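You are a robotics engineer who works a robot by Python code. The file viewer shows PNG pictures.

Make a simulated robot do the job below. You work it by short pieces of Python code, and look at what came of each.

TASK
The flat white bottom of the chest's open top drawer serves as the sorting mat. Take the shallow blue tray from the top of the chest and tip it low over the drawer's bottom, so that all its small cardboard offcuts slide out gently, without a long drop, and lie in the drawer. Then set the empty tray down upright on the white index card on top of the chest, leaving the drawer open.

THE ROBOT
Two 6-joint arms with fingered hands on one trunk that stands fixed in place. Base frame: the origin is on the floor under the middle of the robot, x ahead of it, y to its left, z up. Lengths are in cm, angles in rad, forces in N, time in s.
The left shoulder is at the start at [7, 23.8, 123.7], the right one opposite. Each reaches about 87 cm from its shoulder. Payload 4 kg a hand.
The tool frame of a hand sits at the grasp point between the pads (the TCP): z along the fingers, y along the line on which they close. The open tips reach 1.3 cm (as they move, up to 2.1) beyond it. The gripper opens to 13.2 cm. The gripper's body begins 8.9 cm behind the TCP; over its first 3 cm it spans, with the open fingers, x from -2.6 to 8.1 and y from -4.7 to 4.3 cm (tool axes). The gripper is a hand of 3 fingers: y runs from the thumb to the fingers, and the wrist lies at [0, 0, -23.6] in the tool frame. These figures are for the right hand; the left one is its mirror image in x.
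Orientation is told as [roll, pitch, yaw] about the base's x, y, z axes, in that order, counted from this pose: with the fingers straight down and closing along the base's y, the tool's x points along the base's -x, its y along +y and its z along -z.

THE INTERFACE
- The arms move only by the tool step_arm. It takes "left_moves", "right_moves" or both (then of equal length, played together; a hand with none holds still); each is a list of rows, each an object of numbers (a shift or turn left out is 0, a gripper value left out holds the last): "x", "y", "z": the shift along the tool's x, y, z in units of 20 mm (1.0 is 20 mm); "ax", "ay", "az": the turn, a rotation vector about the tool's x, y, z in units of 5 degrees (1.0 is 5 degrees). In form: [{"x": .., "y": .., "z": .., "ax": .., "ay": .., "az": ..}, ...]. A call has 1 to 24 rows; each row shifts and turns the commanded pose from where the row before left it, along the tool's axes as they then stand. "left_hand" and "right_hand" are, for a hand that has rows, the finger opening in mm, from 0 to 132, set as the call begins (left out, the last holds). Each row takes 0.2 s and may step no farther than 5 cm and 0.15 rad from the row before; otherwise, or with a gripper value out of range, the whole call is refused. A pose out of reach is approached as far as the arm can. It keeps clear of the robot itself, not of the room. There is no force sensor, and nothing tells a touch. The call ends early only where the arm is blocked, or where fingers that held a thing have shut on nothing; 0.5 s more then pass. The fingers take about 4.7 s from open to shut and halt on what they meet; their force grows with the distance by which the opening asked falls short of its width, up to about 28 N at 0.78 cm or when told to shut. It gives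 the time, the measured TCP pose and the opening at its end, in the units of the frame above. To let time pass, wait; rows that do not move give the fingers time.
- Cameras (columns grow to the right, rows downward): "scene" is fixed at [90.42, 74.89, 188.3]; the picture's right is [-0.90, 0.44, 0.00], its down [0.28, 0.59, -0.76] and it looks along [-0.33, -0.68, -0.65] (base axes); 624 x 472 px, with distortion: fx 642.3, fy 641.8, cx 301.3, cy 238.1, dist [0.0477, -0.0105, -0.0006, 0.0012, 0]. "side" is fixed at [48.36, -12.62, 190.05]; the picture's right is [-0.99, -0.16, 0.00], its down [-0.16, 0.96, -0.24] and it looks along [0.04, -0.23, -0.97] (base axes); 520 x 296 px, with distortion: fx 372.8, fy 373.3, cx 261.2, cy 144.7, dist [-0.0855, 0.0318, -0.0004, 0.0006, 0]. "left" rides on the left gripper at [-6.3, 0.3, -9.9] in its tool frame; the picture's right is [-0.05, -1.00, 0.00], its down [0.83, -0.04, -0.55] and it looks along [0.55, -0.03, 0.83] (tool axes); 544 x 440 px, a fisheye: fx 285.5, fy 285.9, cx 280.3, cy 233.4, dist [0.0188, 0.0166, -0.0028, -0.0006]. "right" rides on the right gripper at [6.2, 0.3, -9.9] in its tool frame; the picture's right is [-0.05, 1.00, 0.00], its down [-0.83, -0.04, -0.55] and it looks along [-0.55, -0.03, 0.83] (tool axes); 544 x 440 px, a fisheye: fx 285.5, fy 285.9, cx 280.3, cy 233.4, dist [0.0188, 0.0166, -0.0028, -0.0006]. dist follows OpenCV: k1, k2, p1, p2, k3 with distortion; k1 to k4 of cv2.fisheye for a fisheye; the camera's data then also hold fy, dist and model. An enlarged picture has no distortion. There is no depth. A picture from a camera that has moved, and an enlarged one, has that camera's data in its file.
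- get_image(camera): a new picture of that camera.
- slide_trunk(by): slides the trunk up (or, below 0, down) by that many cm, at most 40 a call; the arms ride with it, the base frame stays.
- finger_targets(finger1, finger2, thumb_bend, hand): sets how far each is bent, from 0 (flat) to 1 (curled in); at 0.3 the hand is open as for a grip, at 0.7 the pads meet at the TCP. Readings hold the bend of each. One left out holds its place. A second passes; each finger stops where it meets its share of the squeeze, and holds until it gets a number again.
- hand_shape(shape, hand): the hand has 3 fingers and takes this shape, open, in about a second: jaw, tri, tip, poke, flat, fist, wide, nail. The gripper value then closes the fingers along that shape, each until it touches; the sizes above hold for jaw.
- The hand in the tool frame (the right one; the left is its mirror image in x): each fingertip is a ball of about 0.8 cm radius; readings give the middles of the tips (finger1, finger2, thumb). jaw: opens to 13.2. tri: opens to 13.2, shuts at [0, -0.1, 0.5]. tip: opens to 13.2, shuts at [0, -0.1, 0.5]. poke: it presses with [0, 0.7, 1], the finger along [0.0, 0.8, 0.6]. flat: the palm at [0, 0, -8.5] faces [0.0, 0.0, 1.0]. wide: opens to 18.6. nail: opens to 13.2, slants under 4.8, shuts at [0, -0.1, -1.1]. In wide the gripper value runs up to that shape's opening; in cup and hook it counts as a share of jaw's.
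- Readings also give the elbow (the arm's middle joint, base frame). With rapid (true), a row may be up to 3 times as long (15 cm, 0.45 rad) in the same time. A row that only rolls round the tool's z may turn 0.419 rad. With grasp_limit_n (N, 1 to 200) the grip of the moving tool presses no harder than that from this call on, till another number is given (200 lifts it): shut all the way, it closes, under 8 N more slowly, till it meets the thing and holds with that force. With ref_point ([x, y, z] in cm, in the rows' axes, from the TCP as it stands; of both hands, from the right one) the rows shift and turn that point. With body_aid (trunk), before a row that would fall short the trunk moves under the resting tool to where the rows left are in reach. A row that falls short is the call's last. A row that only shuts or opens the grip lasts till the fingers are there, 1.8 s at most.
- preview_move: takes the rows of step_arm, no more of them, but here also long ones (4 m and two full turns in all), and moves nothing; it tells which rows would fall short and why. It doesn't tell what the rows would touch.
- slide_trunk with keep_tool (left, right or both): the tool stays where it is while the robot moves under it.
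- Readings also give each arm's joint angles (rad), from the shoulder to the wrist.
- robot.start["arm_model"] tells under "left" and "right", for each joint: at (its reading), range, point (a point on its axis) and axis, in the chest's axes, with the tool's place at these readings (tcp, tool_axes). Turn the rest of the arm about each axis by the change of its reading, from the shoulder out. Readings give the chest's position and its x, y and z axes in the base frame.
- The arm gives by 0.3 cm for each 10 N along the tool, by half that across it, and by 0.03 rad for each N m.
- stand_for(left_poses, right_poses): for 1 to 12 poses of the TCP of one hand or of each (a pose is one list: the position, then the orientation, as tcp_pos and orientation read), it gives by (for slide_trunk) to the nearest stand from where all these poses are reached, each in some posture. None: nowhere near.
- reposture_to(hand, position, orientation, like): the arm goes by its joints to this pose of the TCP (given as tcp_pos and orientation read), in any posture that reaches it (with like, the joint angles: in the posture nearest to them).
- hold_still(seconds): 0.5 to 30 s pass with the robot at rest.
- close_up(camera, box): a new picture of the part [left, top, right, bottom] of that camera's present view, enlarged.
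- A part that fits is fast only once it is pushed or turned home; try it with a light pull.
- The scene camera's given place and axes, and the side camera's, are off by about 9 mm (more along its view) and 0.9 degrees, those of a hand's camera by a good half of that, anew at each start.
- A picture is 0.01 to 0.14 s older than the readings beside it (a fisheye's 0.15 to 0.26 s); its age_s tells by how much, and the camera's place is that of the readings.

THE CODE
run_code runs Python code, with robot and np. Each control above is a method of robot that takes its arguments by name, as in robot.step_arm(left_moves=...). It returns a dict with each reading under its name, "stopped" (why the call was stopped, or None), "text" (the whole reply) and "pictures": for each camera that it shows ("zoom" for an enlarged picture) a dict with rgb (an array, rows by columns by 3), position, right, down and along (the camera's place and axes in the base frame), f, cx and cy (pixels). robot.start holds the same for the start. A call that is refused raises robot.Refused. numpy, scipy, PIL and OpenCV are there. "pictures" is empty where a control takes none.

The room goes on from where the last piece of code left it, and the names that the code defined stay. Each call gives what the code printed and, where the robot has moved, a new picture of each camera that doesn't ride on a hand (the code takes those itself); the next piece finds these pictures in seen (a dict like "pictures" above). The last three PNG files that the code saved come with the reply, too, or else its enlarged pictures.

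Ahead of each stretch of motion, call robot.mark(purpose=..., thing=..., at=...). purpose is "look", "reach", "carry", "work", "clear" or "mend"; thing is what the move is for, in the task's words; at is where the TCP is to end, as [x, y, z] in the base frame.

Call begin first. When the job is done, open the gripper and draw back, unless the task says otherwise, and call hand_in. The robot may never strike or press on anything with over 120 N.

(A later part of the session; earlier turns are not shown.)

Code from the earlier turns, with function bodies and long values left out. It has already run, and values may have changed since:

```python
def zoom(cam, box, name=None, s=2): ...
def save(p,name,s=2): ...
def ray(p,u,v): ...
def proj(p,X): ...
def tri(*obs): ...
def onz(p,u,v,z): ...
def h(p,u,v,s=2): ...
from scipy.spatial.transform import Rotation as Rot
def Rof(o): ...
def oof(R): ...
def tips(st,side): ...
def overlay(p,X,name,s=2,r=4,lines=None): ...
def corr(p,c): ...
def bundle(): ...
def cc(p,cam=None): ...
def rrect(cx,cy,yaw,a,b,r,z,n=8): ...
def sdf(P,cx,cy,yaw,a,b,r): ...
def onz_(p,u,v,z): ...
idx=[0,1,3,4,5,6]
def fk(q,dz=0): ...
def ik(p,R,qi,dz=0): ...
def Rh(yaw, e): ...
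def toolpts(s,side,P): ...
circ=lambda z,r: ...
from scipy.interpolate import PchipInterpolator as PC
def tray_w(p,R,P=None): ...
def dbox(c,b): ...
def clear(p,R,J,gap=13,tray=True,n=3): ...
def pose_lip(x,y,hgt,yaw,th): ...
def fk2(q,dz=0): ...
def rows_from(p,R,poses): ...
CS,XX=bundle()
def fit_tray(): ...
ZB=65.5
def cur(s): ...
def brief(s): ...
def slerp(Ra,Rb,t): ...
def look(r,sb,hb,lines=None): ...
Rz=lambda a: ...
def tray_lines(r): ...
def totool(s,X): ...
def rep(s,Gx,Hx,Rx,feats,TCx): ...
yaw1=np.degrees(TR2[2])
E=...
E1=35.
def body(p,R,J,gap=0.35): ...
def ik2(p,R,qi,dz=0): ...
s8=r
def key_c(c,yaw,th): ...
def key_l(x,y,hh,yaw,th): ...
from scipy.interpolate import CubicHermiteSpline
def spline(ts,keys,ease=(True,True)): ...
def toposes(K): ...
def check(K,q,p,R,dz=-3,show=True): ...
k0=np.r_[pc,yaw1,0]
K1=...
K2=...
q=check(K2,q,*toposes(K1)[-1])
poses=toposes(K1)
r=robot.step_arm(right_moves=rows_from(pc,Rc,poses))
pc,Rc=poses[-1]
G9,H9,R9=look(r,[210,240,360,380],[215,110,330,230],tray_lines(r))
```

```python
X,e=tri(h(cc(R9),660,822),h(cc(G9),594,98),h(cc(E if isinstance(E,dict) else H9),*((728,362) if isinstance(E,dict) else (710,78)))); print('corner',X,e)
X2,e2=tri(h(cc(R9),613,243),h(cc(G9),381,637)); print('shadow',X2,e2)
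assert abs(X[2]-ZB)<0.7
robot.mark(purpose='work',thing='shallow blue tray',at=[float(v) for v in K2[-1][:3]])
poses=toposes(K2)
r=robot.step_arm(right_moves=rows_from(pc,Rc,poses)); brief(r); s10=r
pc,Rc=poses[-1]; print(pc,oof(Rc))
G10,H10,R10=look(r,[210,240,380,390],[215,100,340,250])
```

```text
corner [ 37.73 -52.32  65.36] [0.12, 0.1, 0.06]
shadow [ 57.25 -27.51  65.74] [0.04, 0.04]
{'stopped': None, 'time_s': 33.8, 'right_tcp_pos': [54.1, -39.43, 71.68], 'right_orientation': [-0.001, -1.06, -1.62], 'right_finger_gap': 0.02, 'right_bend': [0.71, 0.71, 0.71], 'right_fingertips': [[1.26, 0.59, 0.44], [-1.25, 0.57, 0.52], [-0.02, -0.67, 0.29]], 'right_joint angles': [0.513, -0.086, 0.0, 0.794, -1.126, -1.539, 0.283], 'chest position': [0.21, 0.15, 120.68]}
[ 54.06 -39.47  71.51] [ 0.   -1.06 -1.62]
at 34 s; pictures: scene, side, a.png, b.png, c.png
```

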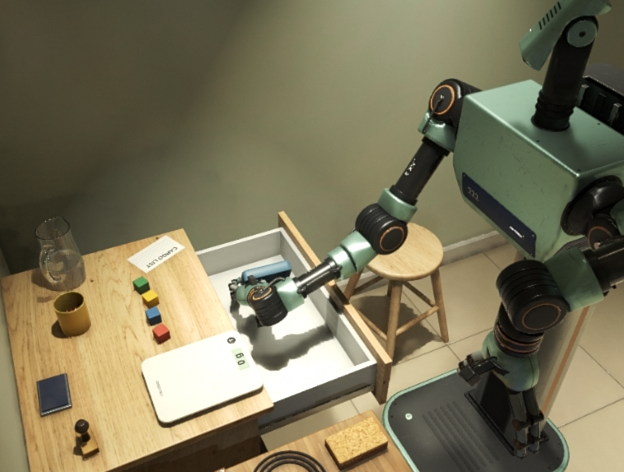

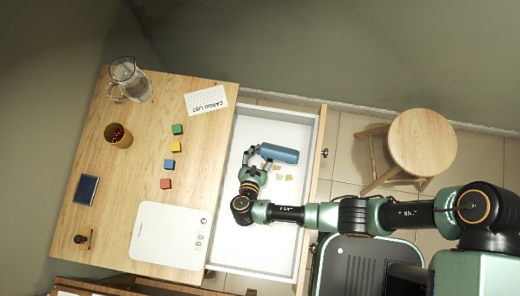

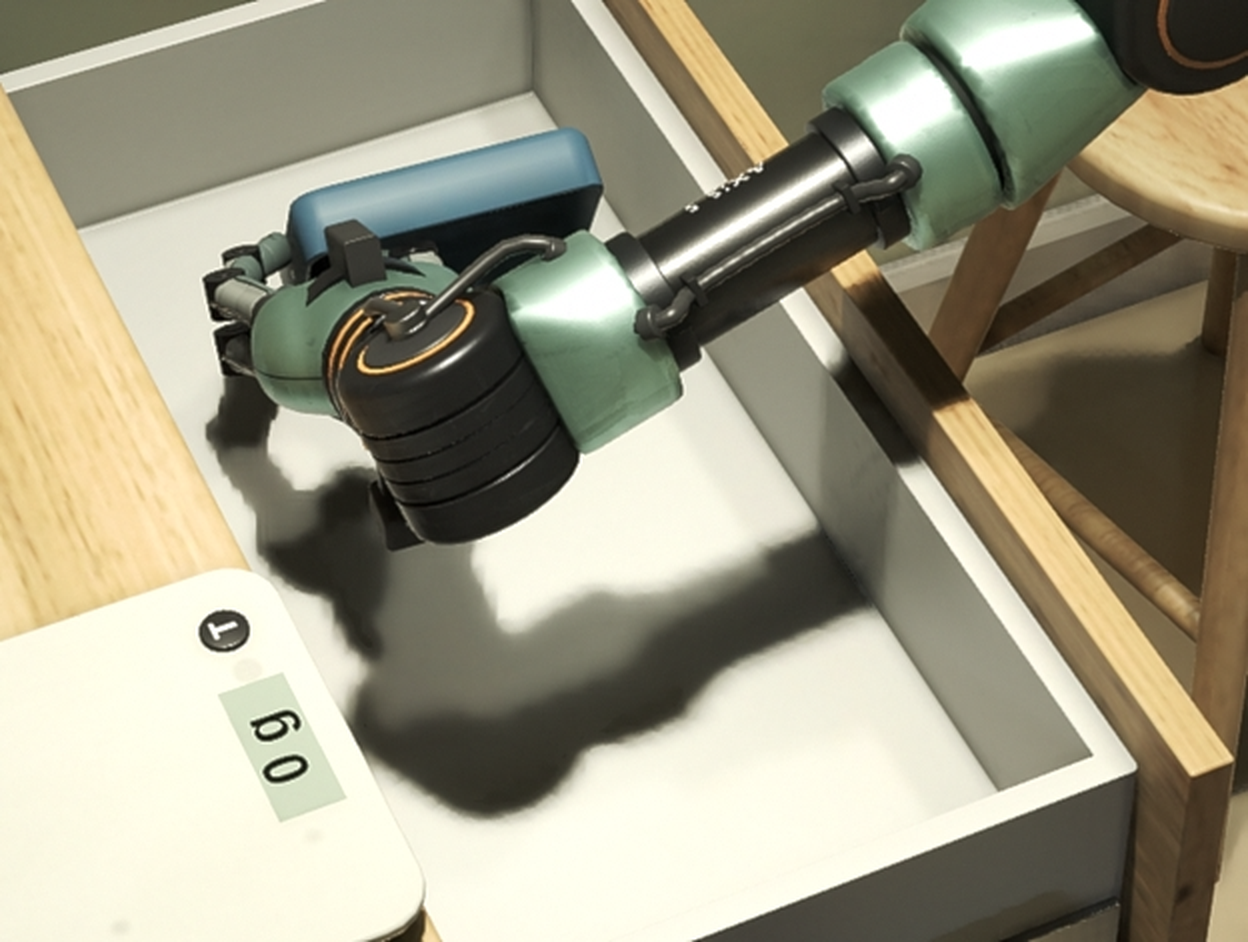

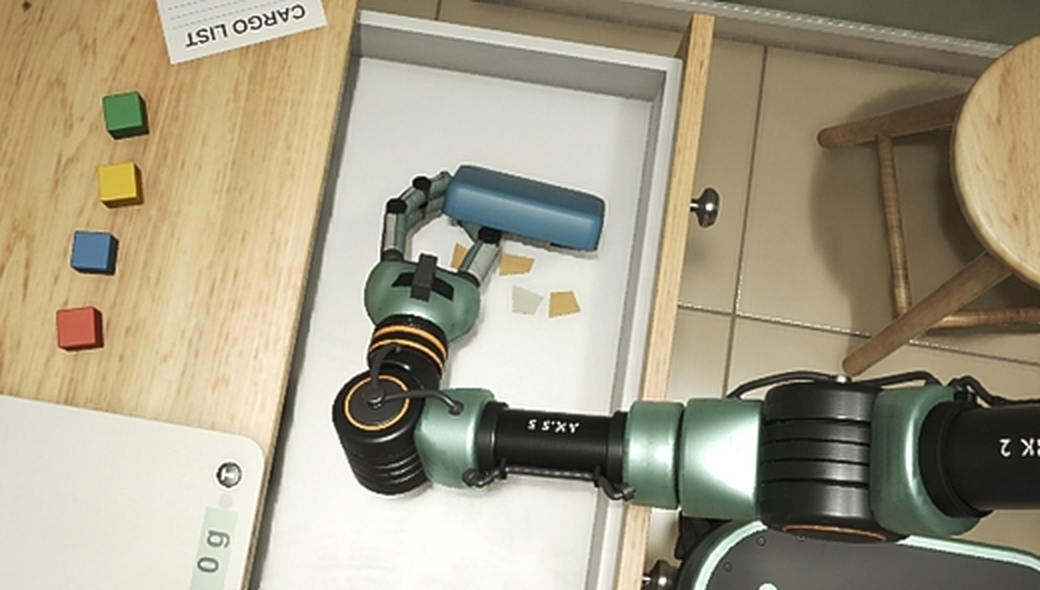

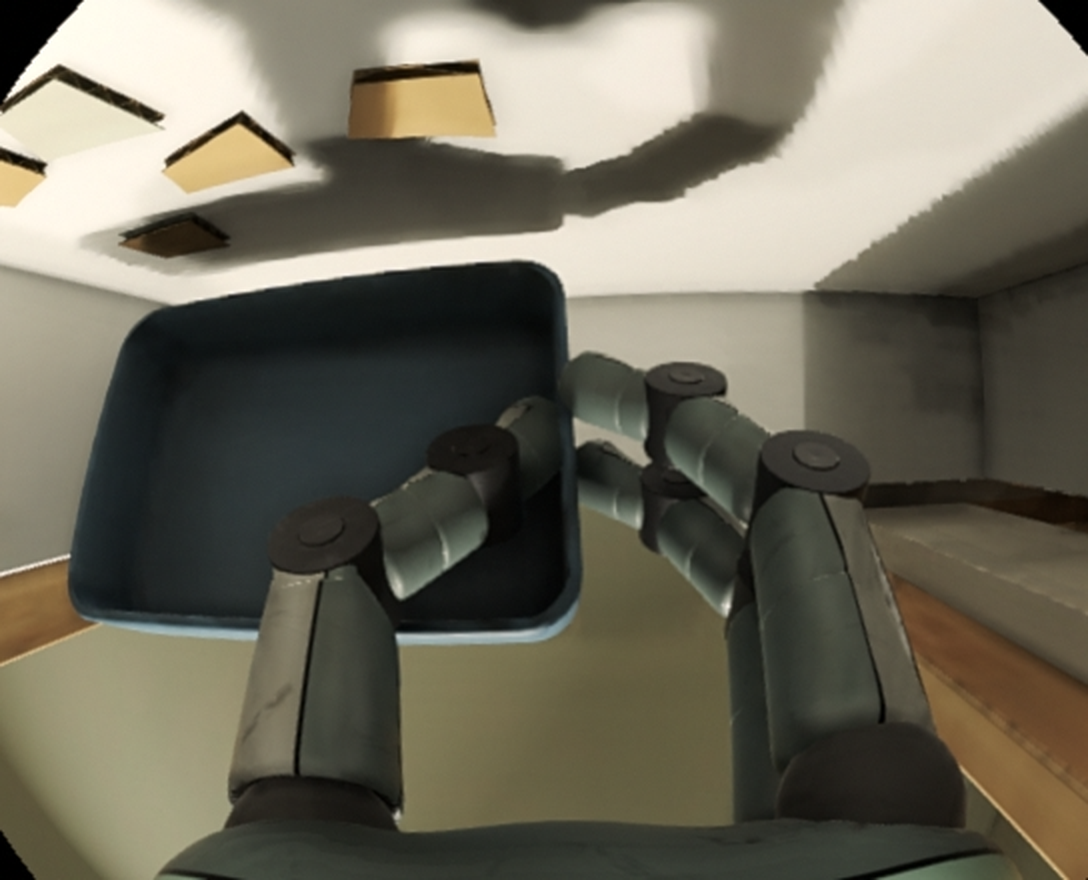

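```python
G_t=np.array([-0.3,-6.45,2.25])
cardc=np.mean([XX['card%d'%i] for i in(1,2,3,4)],0); d=XX['card4']-XX['card1']+XX['card3']-XX['card2']; cyaw=np.degrees(np.arctan2(d[1],d[0]))
print(cardc,cyaw)
yawP=cyaw-90; RP=Rh(yawP,E1); PP=cardc+Rz(yawP)@G_t; print(PP)
def Rroll(yaw,e,roll): return Rh(yaw,e)@Rz(roll)
print(Rot.from_matrix(Rroll(-93,29,-180).T@Rc).magnitude())
def tp(K): return [(k[:3].copy(),Rroll(*k[3:])) for k in K]
def check2(P,q,p,R,dz=-3):
    for a,b in P:
        q,e,J=ik2(a,b,q,dz)
        print(a.round(1),'step',round(np.linalg.norm(a-p),1),round(Rot.from_matrix(R.T@b).magnitude(),3),q[idx],round(e,1),clear(a,b,J,gap=.35))
        p,R=a,b
    return q
K3=spline([0,7,14,24],[np.r_[pc,-93,29,-180],[53.2,-39.8,80,-92,30,-150],[52,-41,85,-89,32,-95],[50.8,-43.5,88,-82,34,-28]])
w=np.array([.15,.3,.45,.6,.75,.9]+[1]*15+[.8,.55,.25]); K3[:,5]=-180+np.cumsum(w)*7.9
K4=spline([0,5,10,16],[K3[-1],[55,-46.5,87.7,-77,35,-4],[62.5,-51,86,-69,35,0],np.r_[PP+[0,0,1.0],yawP,35,0]])
q=check2(tp(K3),np.array(s10['right_joint angles']),pc,Rc); print(K3[-1]); q=check2(tp(K4),q,*tp(K3)[-1])
print(robot.preview_move(right_moves=rows_from(pc,Rc,tp(K3)[1::2]+tp(K4)[1::2]+[(PP,RP)]))['text'])
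```

```text
[ 72.78 -50.61  80.22] 24.64724300192466
[ 66.79 -53.02  82.47]
4.2253417813008393e-16
[ 54.  -39.5  71.9] step 0.4 0.02 [ 0.53 -0.09  0.77 -1.13 -1.54  0.32] 0.0 [('tray-bottom', 1.5), ('tray-frontin', 3.2), ('wrist-scale', 3.7)]
[ 54.  -39.5  72.8] step 1.0 0.041 [ 0.5  -0.09  0.84 -1.13 -1.56  0.31] 0.0 [('tray-bottom', 2.1), ('tray-frontin', 3.1), ('wrist-scale', 4.0)]
[ 53.8 -39.5  74.2] step 1.4 0.061 [ 0.48 -0.09  0.93 -1.13 -1.58  0.32] 0.0 [('tray-bottom', 2.8), ('tray-frontin', 3.1), ('tray-front', 4.1)]
[ 53.7 -39.6  75.8] step 1.6 0.081 [ 0.45 -0.09  1.02 -1.13 -1.61  0.34] 0.0 [('tray-frontin', 3.2), ('tray-bottom', 3.6), ('tray-front', 3.8)]
[ 53.5 -39.7  77.4] step 1.6 0.102 [ 0.43 -0.1   1.11 -1.14 -1.63  0.38] 0.0 [('tray-frontin', 3.4), ('tray-front', 3.7), ('finger-top', 4.2)]
[ 53.4 -39.7  78.9] step 1.5 0.122 [ 0.42 -0.1   1.18 -1.14 -1.65  0.45] 0.0 [('tray-front', 3.7), ('tray-frontin', 3.9), ('finger-top', 4.6)]
[ 53.2 -39.8  80. ] step 1.1 0.136 [ 0.41 -0.1   1.23 -1.14 -1.66  0.55] 0.0 [('tray-frontin', 3.8), ('tray-front', 4.0), ('cam-top', 4.5)]
[ 53.  -39.9  80.9] step 0.9 0.136 [ 0.4  -0.1   1.28 -1.14 -1.67  0.65] 0.0 [('tray-frontin', 3.9), ('cam-top', 4.4), ('tray-front', 4.5)]
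[ 52.9 -40.   81.7] step 0.9 0.135 [ 0.39 -0.1   1.32 -1.14 -1.68  0.75] 0.0 [('tray-frontin', 4.3), ('tray-bottom', 4.7), ('cam-top', 4.8)]
[ 52.7 -40.2  82.5] step 0.8 0.135 [ 0.38 -0.09  1.36 -1.13 -1.69  0.86] 0.0 [('tray-bottom', 4.9), ('tray-frontin', 5.1), ('cam-top', 5.6)]
[ 52.5 -40.4  83.3] step 0.8 0.134 [ 0.37 -0.09  1.4  -1.13 -1.7   0.96] 0.0 [('tray-bottom', 5.3), ('tray-frontin', 6.0), ('cam-top', 6.7)]
[ 52.3 -40.6  83.9] step 0.7 0.134 [ 0.36 -0.09  1.44 -1.12 -1.7   1.07] 0.0 [('tray-bottom', 5.5), ('tray-frontin', 7.1), ('cam-top', 7.9)]
[ 52.2 -40.8  84.5] step 0.6 0.133 [ 0.35 -0.08  1.48 -1.11 -1.7   1.18] 0.0 [('tray-bottom', 5.8), ('tray-top', 8.3), ('tray-frontin', 8.3)]
[ 52. -41.  85.] step 0.5 0.133 [ 0.34 -0.08  1.51 -1.1  -1.71  1.29] 0.0 [('tray-bottom', 6.2), ('tray-top', 8.4), ('tray-frontin', 9.7)]
[ 51.9 -41.2  85.4] step 0.5 0.133 [ 0.34 -0.07  1.53 -1.09 -1.71  1.41] 0.0 [('tray-bottom', 6.8), ('tray-top', 7.9), ('tray-sideR', 10.3)]
[ 51.7 -41.5  85.9] step 0.5 0.131 [ 0.33 -0.06  1.57 -1.08 -1.71  1.52] 0.0 [('tray-top', 6.3), ('tray-bottom', 7.6), ('tray-sideR', 10.5)]
[ 51.5 -41.8  86.3] step 0.5 0.13 [ 0.31 -0.05  1.6  -1.06 -1.71  1.63] 0.0 [('tray-top', 4.8), ('tray-bottom', 8.5), ('tray-sideR', 10.6)]
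[ 51.4 -42.2  86.7] step 0.5 0.13 [ 0.3  -0.04  1.63 -1.05 -1.71  1.74] 0.0 [('tray-top', 3.4), ('tray-bottom', 9.6), ('finger-top', 10.7)]
[ 51.2 -42.5  87. ] step 0.5 0.13 [ 0.29 -0.03  1.66 -1.03 -1.7   1.86] 0.0 [('tray-top', 2.3), ('tray-bottom', 10.8), ('finger-top', 10.9)]
[ 51.1 -42.8  87.4] step 0.5 0.13 [ 0.28 -0.02  1.69 -1.01 -1.7   1.97] 0.0 [('tray-top', 1.4), ('tray-sideR', 10.9), ('finger-top', 11.0)]
[ 51.  -43.1  87.6] step 0.4 0.131 [ 0.28 -0.01  1.71 -0.99 -1.7   2.09] 0.0 [('tray-top', 1.8), ('tray-sideR', 10.8), ('finger-top', 11.3)]
[ 50.9 -43.3  87.8] step 0.3 0.105 [ 0.27  0.    1.73 -0.98 -1.7   2.19] 0.0 [('tray-top', 1.5), ('tray-sideR', 10.9), ('finger-top', 11.5)]
[ 50.8 -43.4  88. ] step 0.2 0.072 [ 0.27  0.01  1.74 -0.97 -1.7   2.26] 0.0 [('tray-top', 1.5), ('tray-sideR', 11.0), ('finger-top', 11.7)]
[ 50.8 -43.5  88. ] step 0.1 0.033 [ 0.26  0.01  1.74 -0.97 -1.7   2.29] 0.0 [('tray-top', 1.7), ('tray-sideR', 11.1), ('fore-front', 11.7)]
[ 50.8  -43.5   88.   -82.    34.   -23.97]
[ 51.1 -43.7  88. ] step 0.3 0.03 [ 0.27  0.02  1.73 -0.95 -1.7   2.32] 0.0 [('tray-top', 1.8), ('tray-sideR', 11.0), ('finger-top', 11.6)]
[ 51.8 -44.2  87.9] step 0.9 0.072 [ 0.28  0.04  1.72 -0.92 -1.69  2.4 ] 0.0 [('tray-top', 2.5), ('tray-sideR', 11.0), ('finger-top', 11.3)]
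[ 52.7 -44.9  87.9] step 1.2 0.088 [ 0.3   0.06  1.69 -0.89 -1.67  2.49] 0.0 [('tray-top', 3.4), ('finger-top', 10.8), ('tray-sideR', 11.1)]
[ 53.9 -45.7  87.8] step 1.4 0.078 [ 0.32  0.09  1.66 -0.84 -1.65  2.58] 0.0 [('tray-top', 4.3), ('finger-top', 10.1), ('tray-sideR', 11.2)]
[ 55.  -46.5  87.7] step 1.4 0.042 [ 0.34  0.12  1.63 -0.81 -1.63  2.62] 0.0 [('tray-top', 4.7), ('finger-top', 9.4), ('tray-green', 10.8)]
[ 56.3 -47.3  87.5] step 1.6 0.022 [ 0.37  0.14  1.58 -0.78 -1.59  2.65] 0.0 [('tray-top', 4.8), ('finger-top', 8.5), ('tray-green', 9.8)]
[ 57.9 -48.4  87.2] step 1.9 0.026 [ 0.4   0.16  1.52 -0.74 -1.54  2.66] 0.0 [('tray-top', 4.7), ('finger-top', 7.4), ('tray-green', 8.3)]
[ 59.7 -49.4  86.8] step 2.1 0.027 [ 0.43  0.19  1.45 -0.71 -1.49  2.68] 0.0 [('tray-top', 4.4), ('finger-top', 6.2), ('tray-green', 6.8)]
[ 61.3 -50.3  86.4] step 1.9 0.025 [ 0.46  0.2   1.38 -0.68 -1.43  2.69] 0.0 [('tray-top', 4.1), ('finger-top', 5.3), ('tray-green', 5.6)]
[ 62.5 -51.   86. ] step 1.5 0.019 [ 0.49  0.22  1.32 -0.67 -1.39  2.69] 0.0 [('tray-top', 3.8), ('finger-top', 4.3), ('tray-green', 4.8)]
[ 63.5 -51.5  85.6] step 1.2 0.016 [ 0.52  0.22  1.27 -0.66 -1.35  2.69] 0.0 [('tray-top', 3.3), ('finger-top', 3.6), ('tray-green', 4.2)]
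[ 64.5 -52.   85. ] step 1.2 0.015 [ 0.54  0.23  1.21 -0.66 -1.3   2.7 ] 0.0 [('tray-top', 2.8), ('finger-top', 2.9), ('tray-green', 3.8)]
[ 65.4 -52.4  84.5] step 1.1 0.013 [ 0.57  0.23  1.15 -0.66 -1.26  2.71] 0.0 [('tray-top', 2.2), ('finger-top', 2.3), ('tray-green', 3.4)]
[ 66.1 -52.7  84. ] step 0.9 0.011 [ 0.59  0.23  1.09 -0.66 -1.23  2.72] 0.0 [('tray-top', 1.7), ('finger-top', 1.8), ('tray-green', 3.3)]
[ 66.6 -52.9  83.6] step 0.6 0.007 [ 0.61  0.23  1.05 -0.66 -1.2   2.72] 0.0 [('tray-top', 1.4), ('finger-top', 1.5), ('tray-green', 3.2)]
[ 66.8 -53.   83.5] step 0.2 0.003 [ 0.61  0.23  1.04 -0.66 -1.19  2.73] 0.0 [('tray-top', 1.2), ('finger-top', 1.3), ('tray-green', 3.2)]
every row is in reach
right fingertips at the last pose, as now bent (base frame): [[66.7, -54.2, 83.2], [66.2, -53.1, 81.2], [67.6, -53.0, 82.3]]
at 34 s; pictures: scene, side
```

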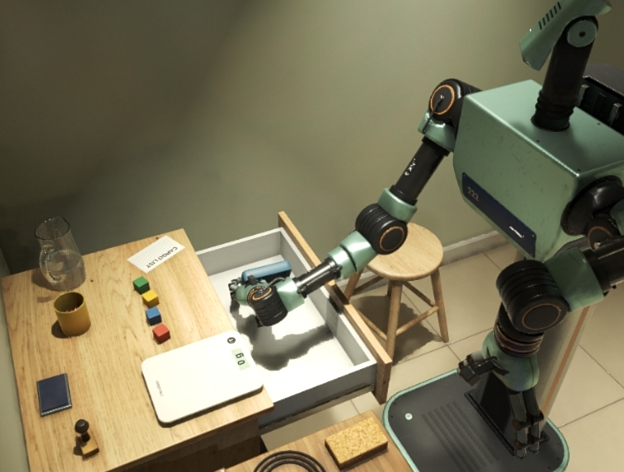

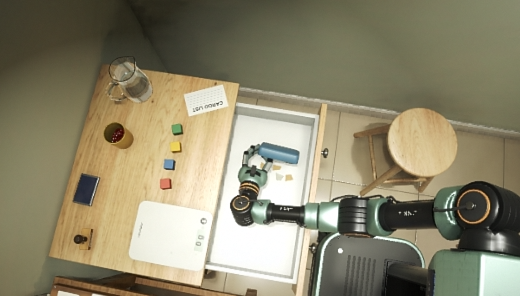

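```python
def dense(P,n=6): return np.concatenate([np.linspace(a,b,n if np.linalg.norm(a-b)>2 else 1,endpoint=False) for a,b in zip(P[:-1],P[1:])])
traypts=np.r_[dense(rrect(0,0,0,4.5,6.5,1.35,0,3)),dense(rrect(0,0,0,4.5,6.5,1.35,1.5,3)),dense(rrect(0,0,0,4.5,6.5,1.35,3,3))]
K3=spline([0,7,14,24],[np.r_[pc,-93,29,-180],[53.3,-39.8,80.3,-92,30,-150],[52,-41,87.3,-89,32,-95],[51.2,-43.5,91,-82,34,-28]])
K3[:,5]=-180+np.cumsum(w)*7.9
K4=spline([0,5,10,16],[K3[-1],[55.3,-46.5,89.7,-77,35,-4],[62.5,-51,86.6,-69,35,0],np.r_[PP+[0,0,1.0],yawP,35,0]])
q=np.array(s10['right_joint angles']); mins=[]
for a,b in tp(K3)+tp(K4):
    q,e,J=ik2(a,b,q,-3); mins.append(clear(a,b,J,gap=.35)[0][1])
print(mins)
t=robot.preview_move(right_moves=rows_from(pc,Rc,tp(K3)[1::2]+tp(K4)[1::2]+[(PP,RP)]))['text']; print(t)
assert t.startswith('every') and min(mins[3:-6])>2.8
robot.mark(purpose='carry',thing='empty tray',at=[float(v) for v in PP])
r=robot.step_arm(right_moves=rows_from(pc,Rc,tp(K3))); brief(r); pc,Rc=tp(K3)[-1]
if r['stopped'] is None:
    r=robot.step_arm(right_moves=rows_from(pc,Rc,tp(K4))); brief(r); pc,Rc=tp(K4)[-1]
s11=r; print(pc,oof(Rc))
G11,H11,R11=look(r,[110,200,230,300],[165,65,265,145],tray_lines(r)+[np.array([XX['card%d'%i] for i in (1,2,3,4,1)])])
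```

```text
[1.5, 2.0, 2.8, 2.9, 3.0, 3.3, 3.7, 4.2, 4.8, 5.5, 6.5, 7.4, 7.9, 8.4, 7.2, 5.8, 4.5, 3.2, 2.5, 2.7, 2.7, 3.4, 4.1, 4.5, 4.7, 5.3, 6.0, 6.5, 6.7, 6.5, 6.1, 5.5, 4.9, 4.3, 3.7, 3.0, 2.4, 1.8, 1.4, 1.2]
every row is in reach
right fingertips at the last pose, as now bent (base frame): [[66.7, -54.2, 83.2], [66.2, -53.0, 81.2], [67.6, -53.0, 82.3]]
Traceback (most recent call last):
  File "code31", line 12, in <module>
    assert t.startswith('every') and min(mins[3:-6])>2.8
           ^^^^^^^^^^^^^^^^^^^^^^^^^^^^^^^^^^^^^^^^^^^^^
AssertionError
at 34 s; pictures: scene, side
```

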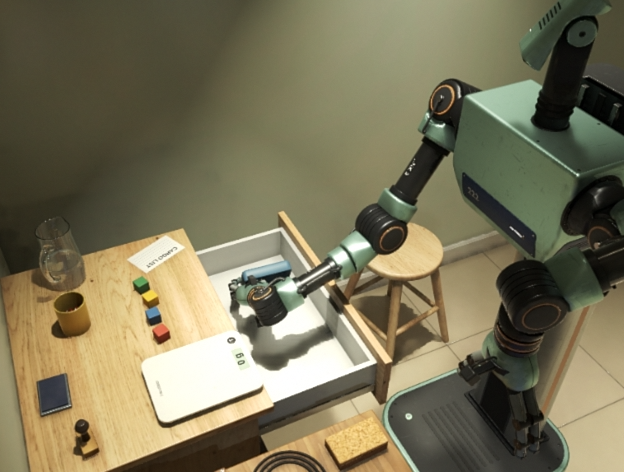

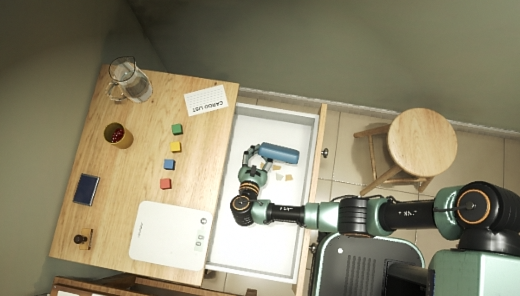

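```python
robot.mark(purpose='carry',thing='empty tray',at=[float(v) for v in PP])
r=robot.step_arm(right_moves=rows_from(pc,Rc,tp(K3))); brief(r); pc,Rc=tp(K3)[-1]
if r['stopped'] is None:
    r=robot.step_arm(right_moves=rows_from(pc,Rc,tp(K4))); brief(r); pc,Rc=tp(K4)[-1]
s11=r; print(pc,oof(Rc))
cardL=np.array([XX['card%d'%i] for i in (1,2,3,4,1)])
G11,H11,R11=look(r,[110,200,230,300],[165,65,265,145],tray_lines(r)+[cardL])
```

```text
{'stopped': None, 'time_s': 39.0, 'right_tcp_pos': [51.24, -43.63, 91.08], 'right_orientation': [0.544, 0.859, 2.389], 'right_finger_gap': 0.02, 'right_bend': [0.71, 0.71, 0.71], 'right_fingertips': [[1.26, 0.59, 0.44], [-1.25, 0.57, 0.52], [-0.02, -0.67, 0.29]], 'right_joint angles': [0.305, 0.016, 0.0, 1.796, -0.97, -1.754, 2.204], 'chest position': [0.19, 0.12, 120.68]}
{'stopped': None, 'time_s': 42.5, 'right_tcp_pos': [66.87, -53.26, 83.44], 'right_orientation': [0.003, 0.961, 2.003], 'right_finger_gap': 0.02, 'right_bend': [0.71, 0.71, 0.71], 'right_fingertips': [[1.26, 0.59, 0.44], [-1.25, 0.57, 0.52], [0.02, -0.79, 0.37]], 'right_joint angles': [0.606, 0.237, 0.0, 1.059, -0.656, -1.201, 2.721], 'chest position': [0.41, 0.04, 120.6]}
[ 66.79 -53.02  83.47] [0.   0.96 2.  ]
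at 43 s; pictures: scene, side, a.png, b.png, c.png
```

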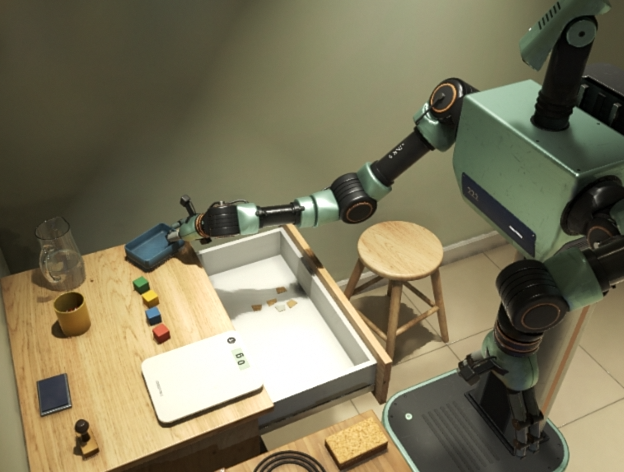

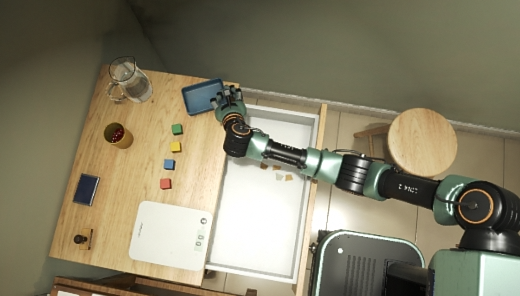

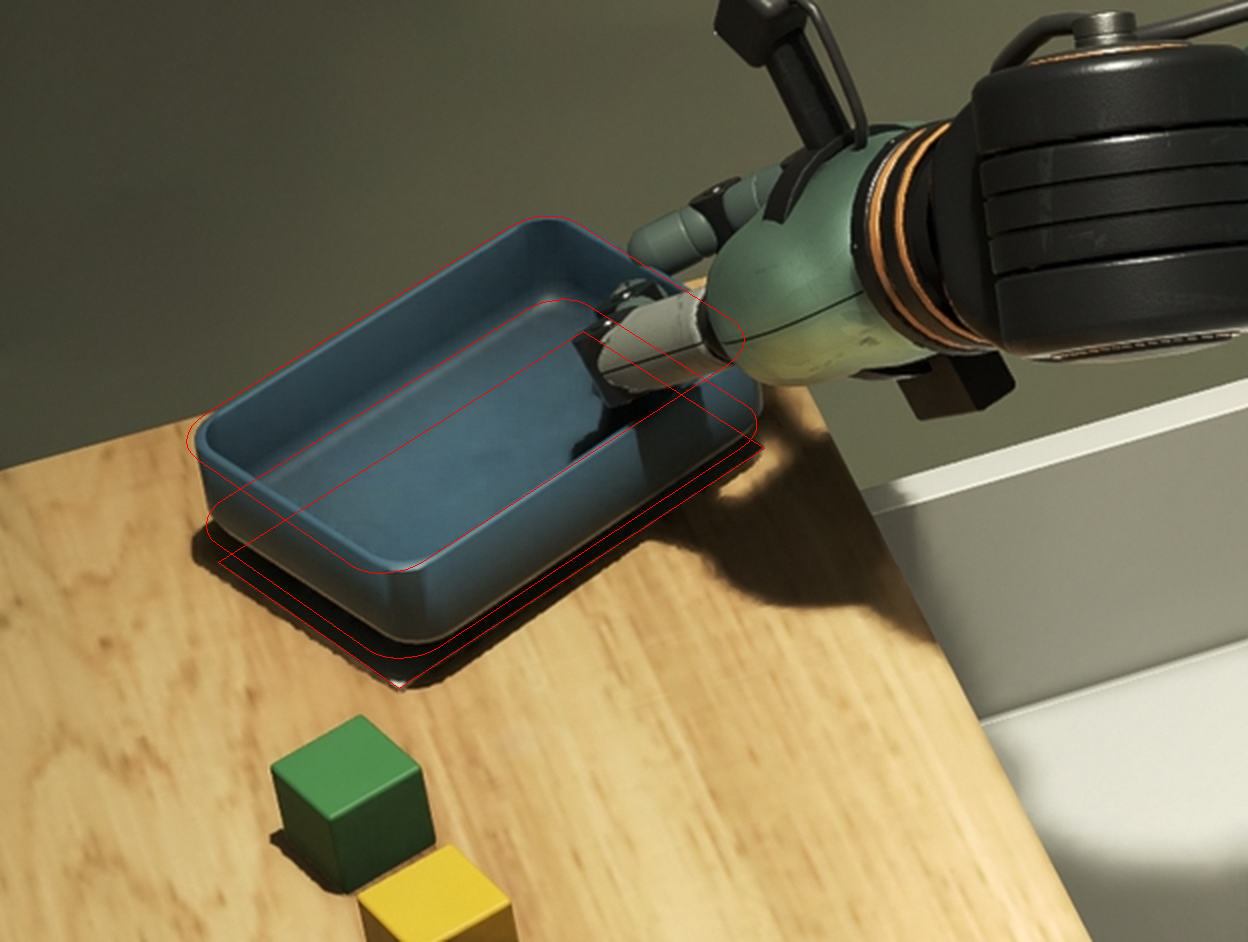

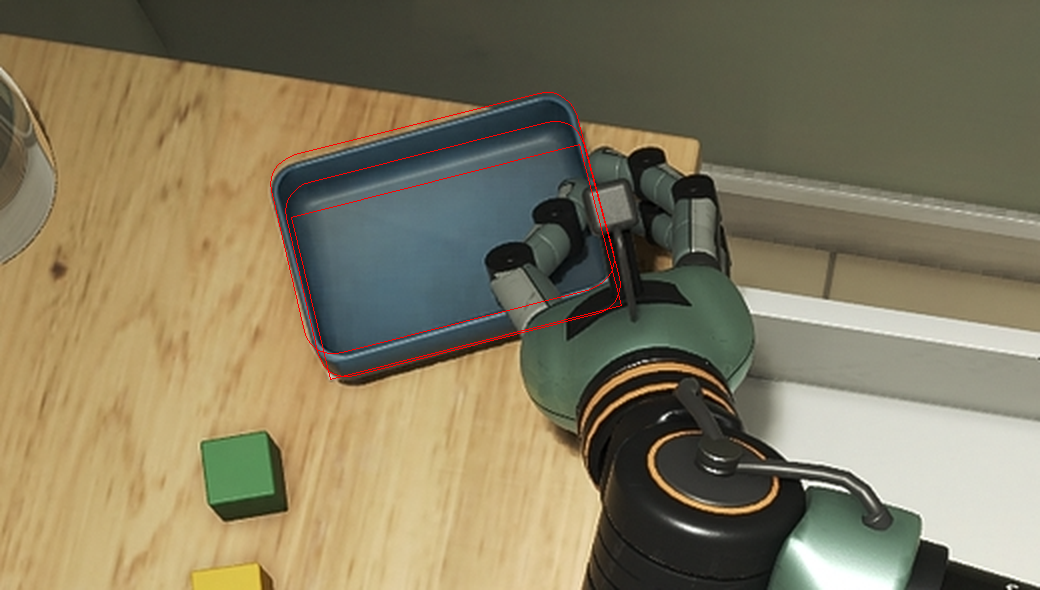

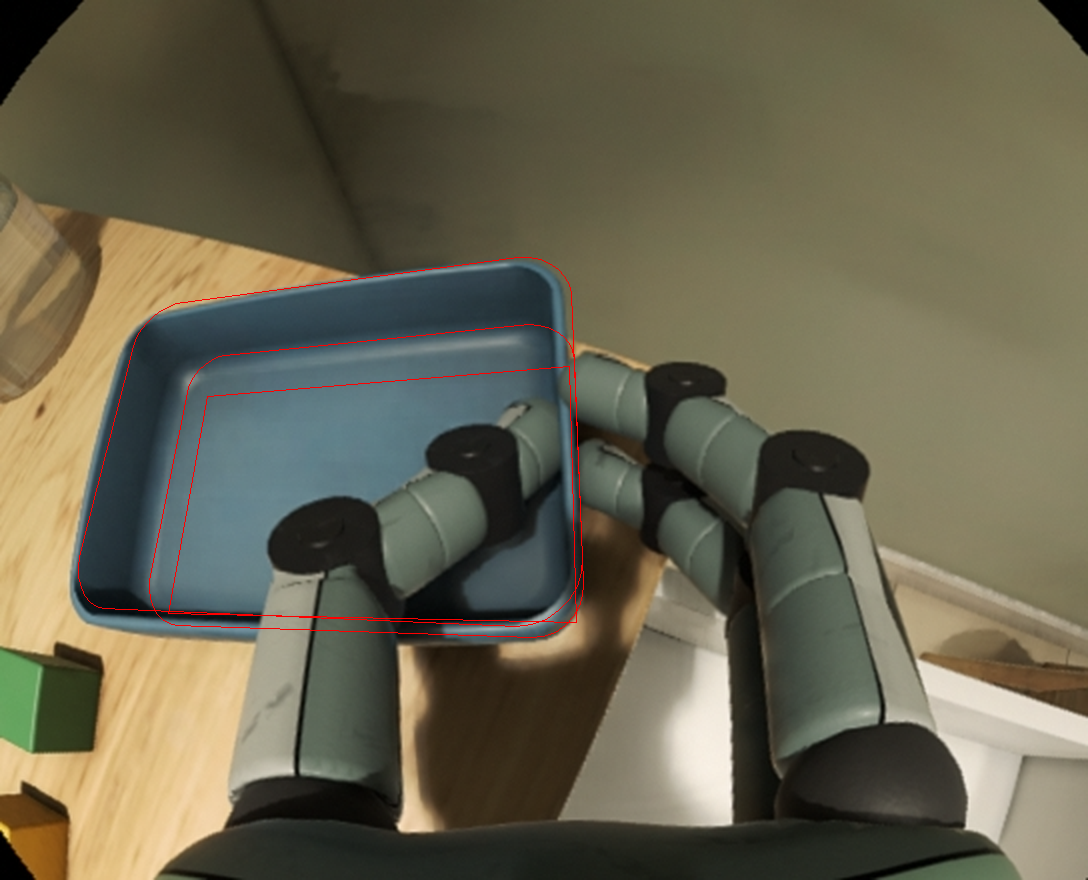

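```python
poses=[(pc+np.array([0,0.05*f,-1.03*f]),Rc) for f in (.25,.65,.92,1.0)]
r=robot.step_arm(right_moves=rows_from(pc,Rc,poses)); brief(r); pc,Rc=poses[-1]
END=np.array([58.5,-44.5,95.])
robot.mark(purpose='clear',thing='empty tray',at=[float(v) for v in END])
r=robot.step_arm(right_moves=[{}],right_hand=22); brief(r); s12=r
G12,H12,R12=look(r,[110,200,230,300],[165,65,265,145],[cardL])
```

```text
{'stopped': None, 'time_s': 43.5, 'right_tcp_pos': [66.8, -53.17, 82.55], 'right_orientation': [0.001, 0.959, 2.0], 'right_finger_gap': 0.02, 'right_bend': [0.71, 0.71, 0.71], 'right_fingertips': [[1.26, 0.59, 0.44], [-1.25, 0.57, 0.52], [0.02, -0.79, 0.37]], 'right_joint angles': [0.606, 0.234, 0.0, 1.03, -0.667, -1.176, 2.742], 'chest position': [0.39, 0.03, 120.6]}
{'stopped': None, 'time_s': 44.8, 'right_tcp_pos': [66.78, -53.2, 82.53], 'right_orientation': [-0.001, 0.959, 2.0], 'right_finger_gap': 2.22, 'right_bend': [0.64, 0.63, 0.63], 'right_fingertips': [[1.26, 1.79, 0.54], [-1.17, 1.8, 0.46], [0.07, -1.97, 0.41]], 'right_joint angles': [0.604, 0.234, 0.0, 1.031, -0.665, -1.176, 2.742], 'chest position': [0.39, 0.04, 120.6]}
at 45 s; pictures: scene, side, a.png, b.png, c.png
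```

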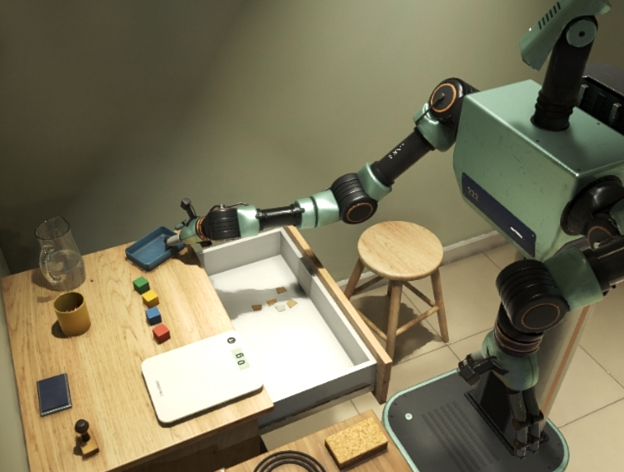

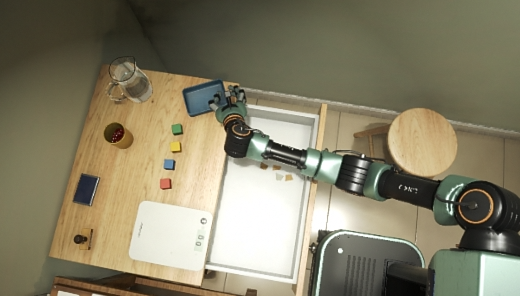

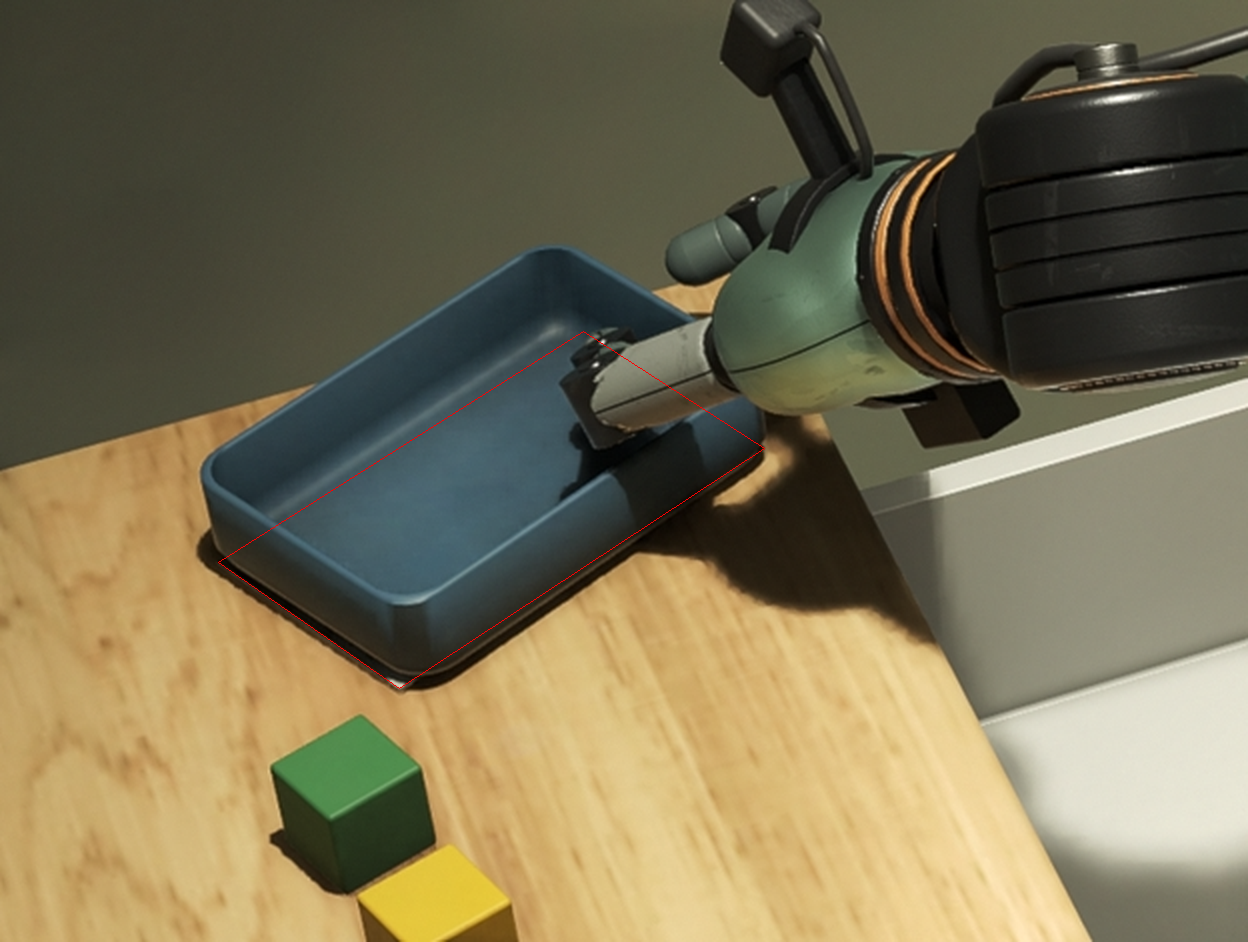

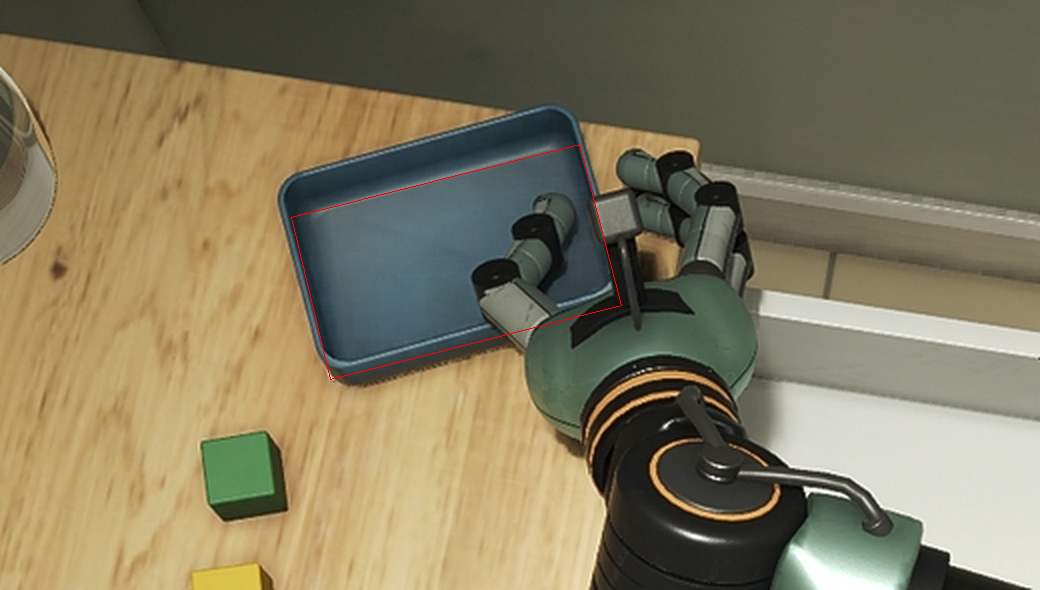

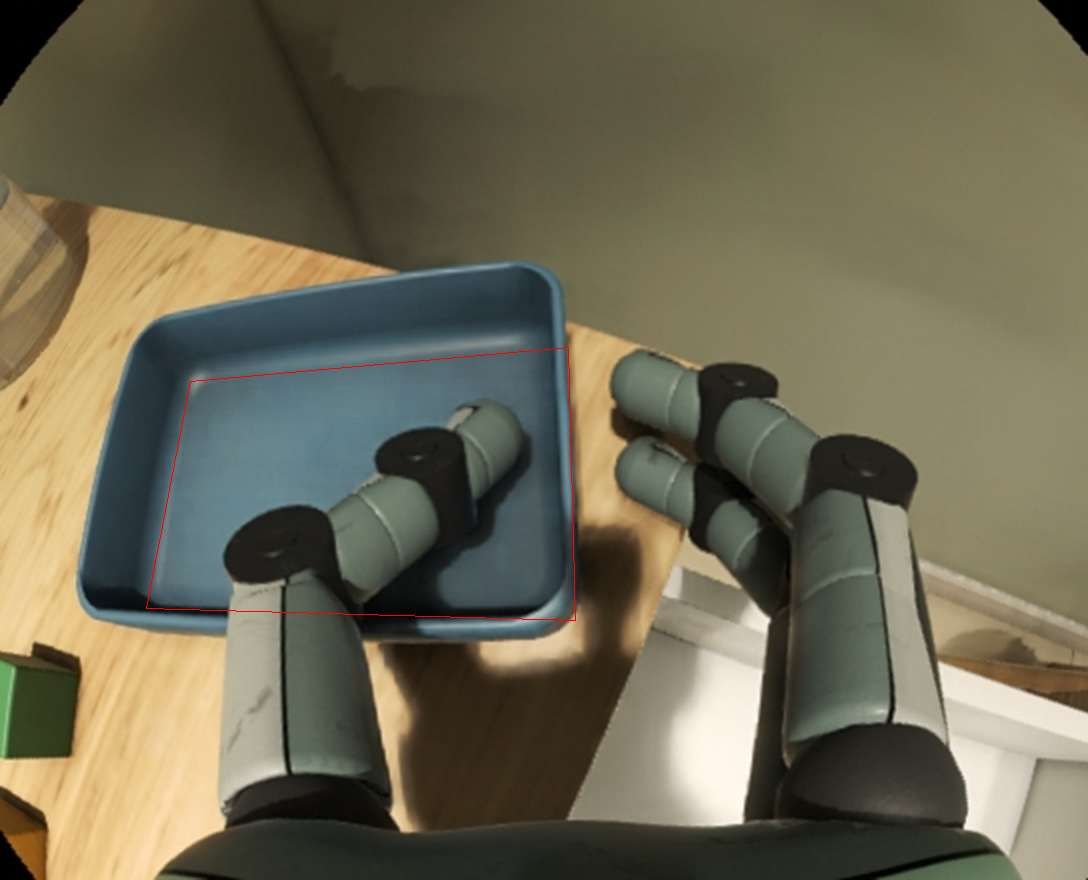

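```python
END=np.array([57.5,-47.5,97.])
robot.mark(purpose='clear',thing='empty tray',at=[float(v) for v in END])
K5=spline([0,4,12],[np.r_[pc,yawP,35,0],np.r_[pc+[-.1,.2,4.2],yawP,35,0],np.r_[END,-50,35,0]])
q=check2(tp(K5),np.array(s12['right_joint angles']),pc,Rc)
rows=rows_from(pc,Rc,tp(K5)); t=robot.preview_move(right_moves=rows)['text']; print(t)
assert t.startswith('every')
r=robot.step_arm(right_moves=rows,right_hand=95); brief(r)
Gf=zoom('scene',[90,200,400,430],'a.png'); Hf=zoom('side',[140,65,340,215]); Hf['cam']='side'
overlay(cc(Hf),np.array([XX[k] for k in('f_R_in','f_R_out','d_in_top_R','g1','g2','g3','g4')]),'b.png',lines=[cardL])
Hg=zoom('side',[245,150,310,195],'c.png')
```

```text
[ 66.8 -53.   82.9] step 0.4 0.0 [ 0.61  0.23  1.02 -0.67 -1.18  2.74] 0.0 [('tray-top', 0.6), ('finger-top', 0.8), ('tray-green', 3.2)]
[ 66.8 -52.9  84. ] step 1.1 0.0 [ 0.61  0.23  1.06 -0.66 -1.2   2.72] 0.0 [('tray-top', 1.7), ('finger-top', 1.8), ('tray-green', 3.1)]
[ 66.7 -52.9  85.3] step 1.4 0.0 [ 0.61  0.24  1.1  -0.65 -1.24  2.69] 0.0 [('tray-top', 3.1), ('tray-green', 3.1), ('finger-top', 3.2)]
[ 66.7 -52.8  86.6] step 1.3 0.0 [ 0.61  0.24  1.14 -0.63 -1.27  2.66] 0.0 [('tray-green', 3.4), ('tray-top', 4.4), ('finger-top', 4.5)]
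[ 66.3 -52.5  88. ] step 1.4 0.012 [ 0.6   0.25  1.21 -0.61 -1.3   2.62] 0.0 [('tray-green', 4.1), ('tray-top', 5.7), ('finger-top', 5.8)]
[ 65.2 -51.9  89.5] step 2.0 0.03 [ 0.55  0.26  1.33 -0.57 -1.35  2.56] 0.0 [('tray-green', 5.5), ('tray-top', 7.3), ('finger-top', 7.4)]
[ 63.7 -51.   91.3] step 2.4 0.043 [ 0.49  0.28  1.48 -0.53 -1.41  2.49] 0.0 [('tray-green', 7.4), ('tray-top', 9.0), ('finger-top', 9.2)]
[ 62.1 -50.1  93. ] step 2.6 0.049 [ 0.43  0.3   1.63 -0.47 -1.46  2.43] 0.0 [('tray-green', 9.3), ('tray-top', 10.7), ('tray-yellow', 10.8)]
[ 60.4 -49.1  94.5] step 2.5 0.049 [ 0.38  0.33  1.76 -0.42 -1.52  2.39] 0.0 [('tray-green', 11.0), ('tray-top', 12.3), ('tray-yellow', 12.6)]
[ 58.9 -48.3  95.8] step 2.1 0.043 [ 0.34  0.36  1.86 -0.36 -1.56  2.36] 0.0 [('tray-green', 12.6), ('tray-top', 13.6), ('tray-yellow', 14.0)]
[ 57.9 -47.7  96.7] step 1.5 0.03 [ 0.31  0.39  1.93 -0.33 -1.59  2.34] 0.0 [('tray-green', 13.8), ('tray-top', 14.4), ('tray-yellow', 15.0)]
[ 57.5 -47.5  97. ] step 0.5 0.012 [ 0.3   0.4   1.96 -0.31 -1.6   2.33] 0.0 [('tray-green', 14.3), ('tray-top', 14.8), ('tray-yellow', 15.3)]
every row is in reach
right fingertips at the last pose, as now bent (base frame): [[56.9, -49.6, 97.7], [55.9, -48.6, 95.8], [59.3, -46.5, 96.8]]
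{'stopped': None, 'time_s': 47.7, 'right_tcp_pos': [57.57, -47.58, 96.97], 'right_orientation': [0.003, 0.963, 2.266], 'right_finger_gap': 9.36, 'right_bend': [0.41, 0.41, 0.42], 'right_fingertips': [[1.17, 5.47, 0.52], [-1.19, 5.59, 0.62], [0.01, -5.61, 0.4]], 'right_joint angles': [0.298, 0.403, 0.0, 1.969, -0.311, -1.607, 2.339], 'chest position': [0.21, -0.04, 120.66]}
at 48 s; pictures: scene, side, a.png, b.png, c.png
```

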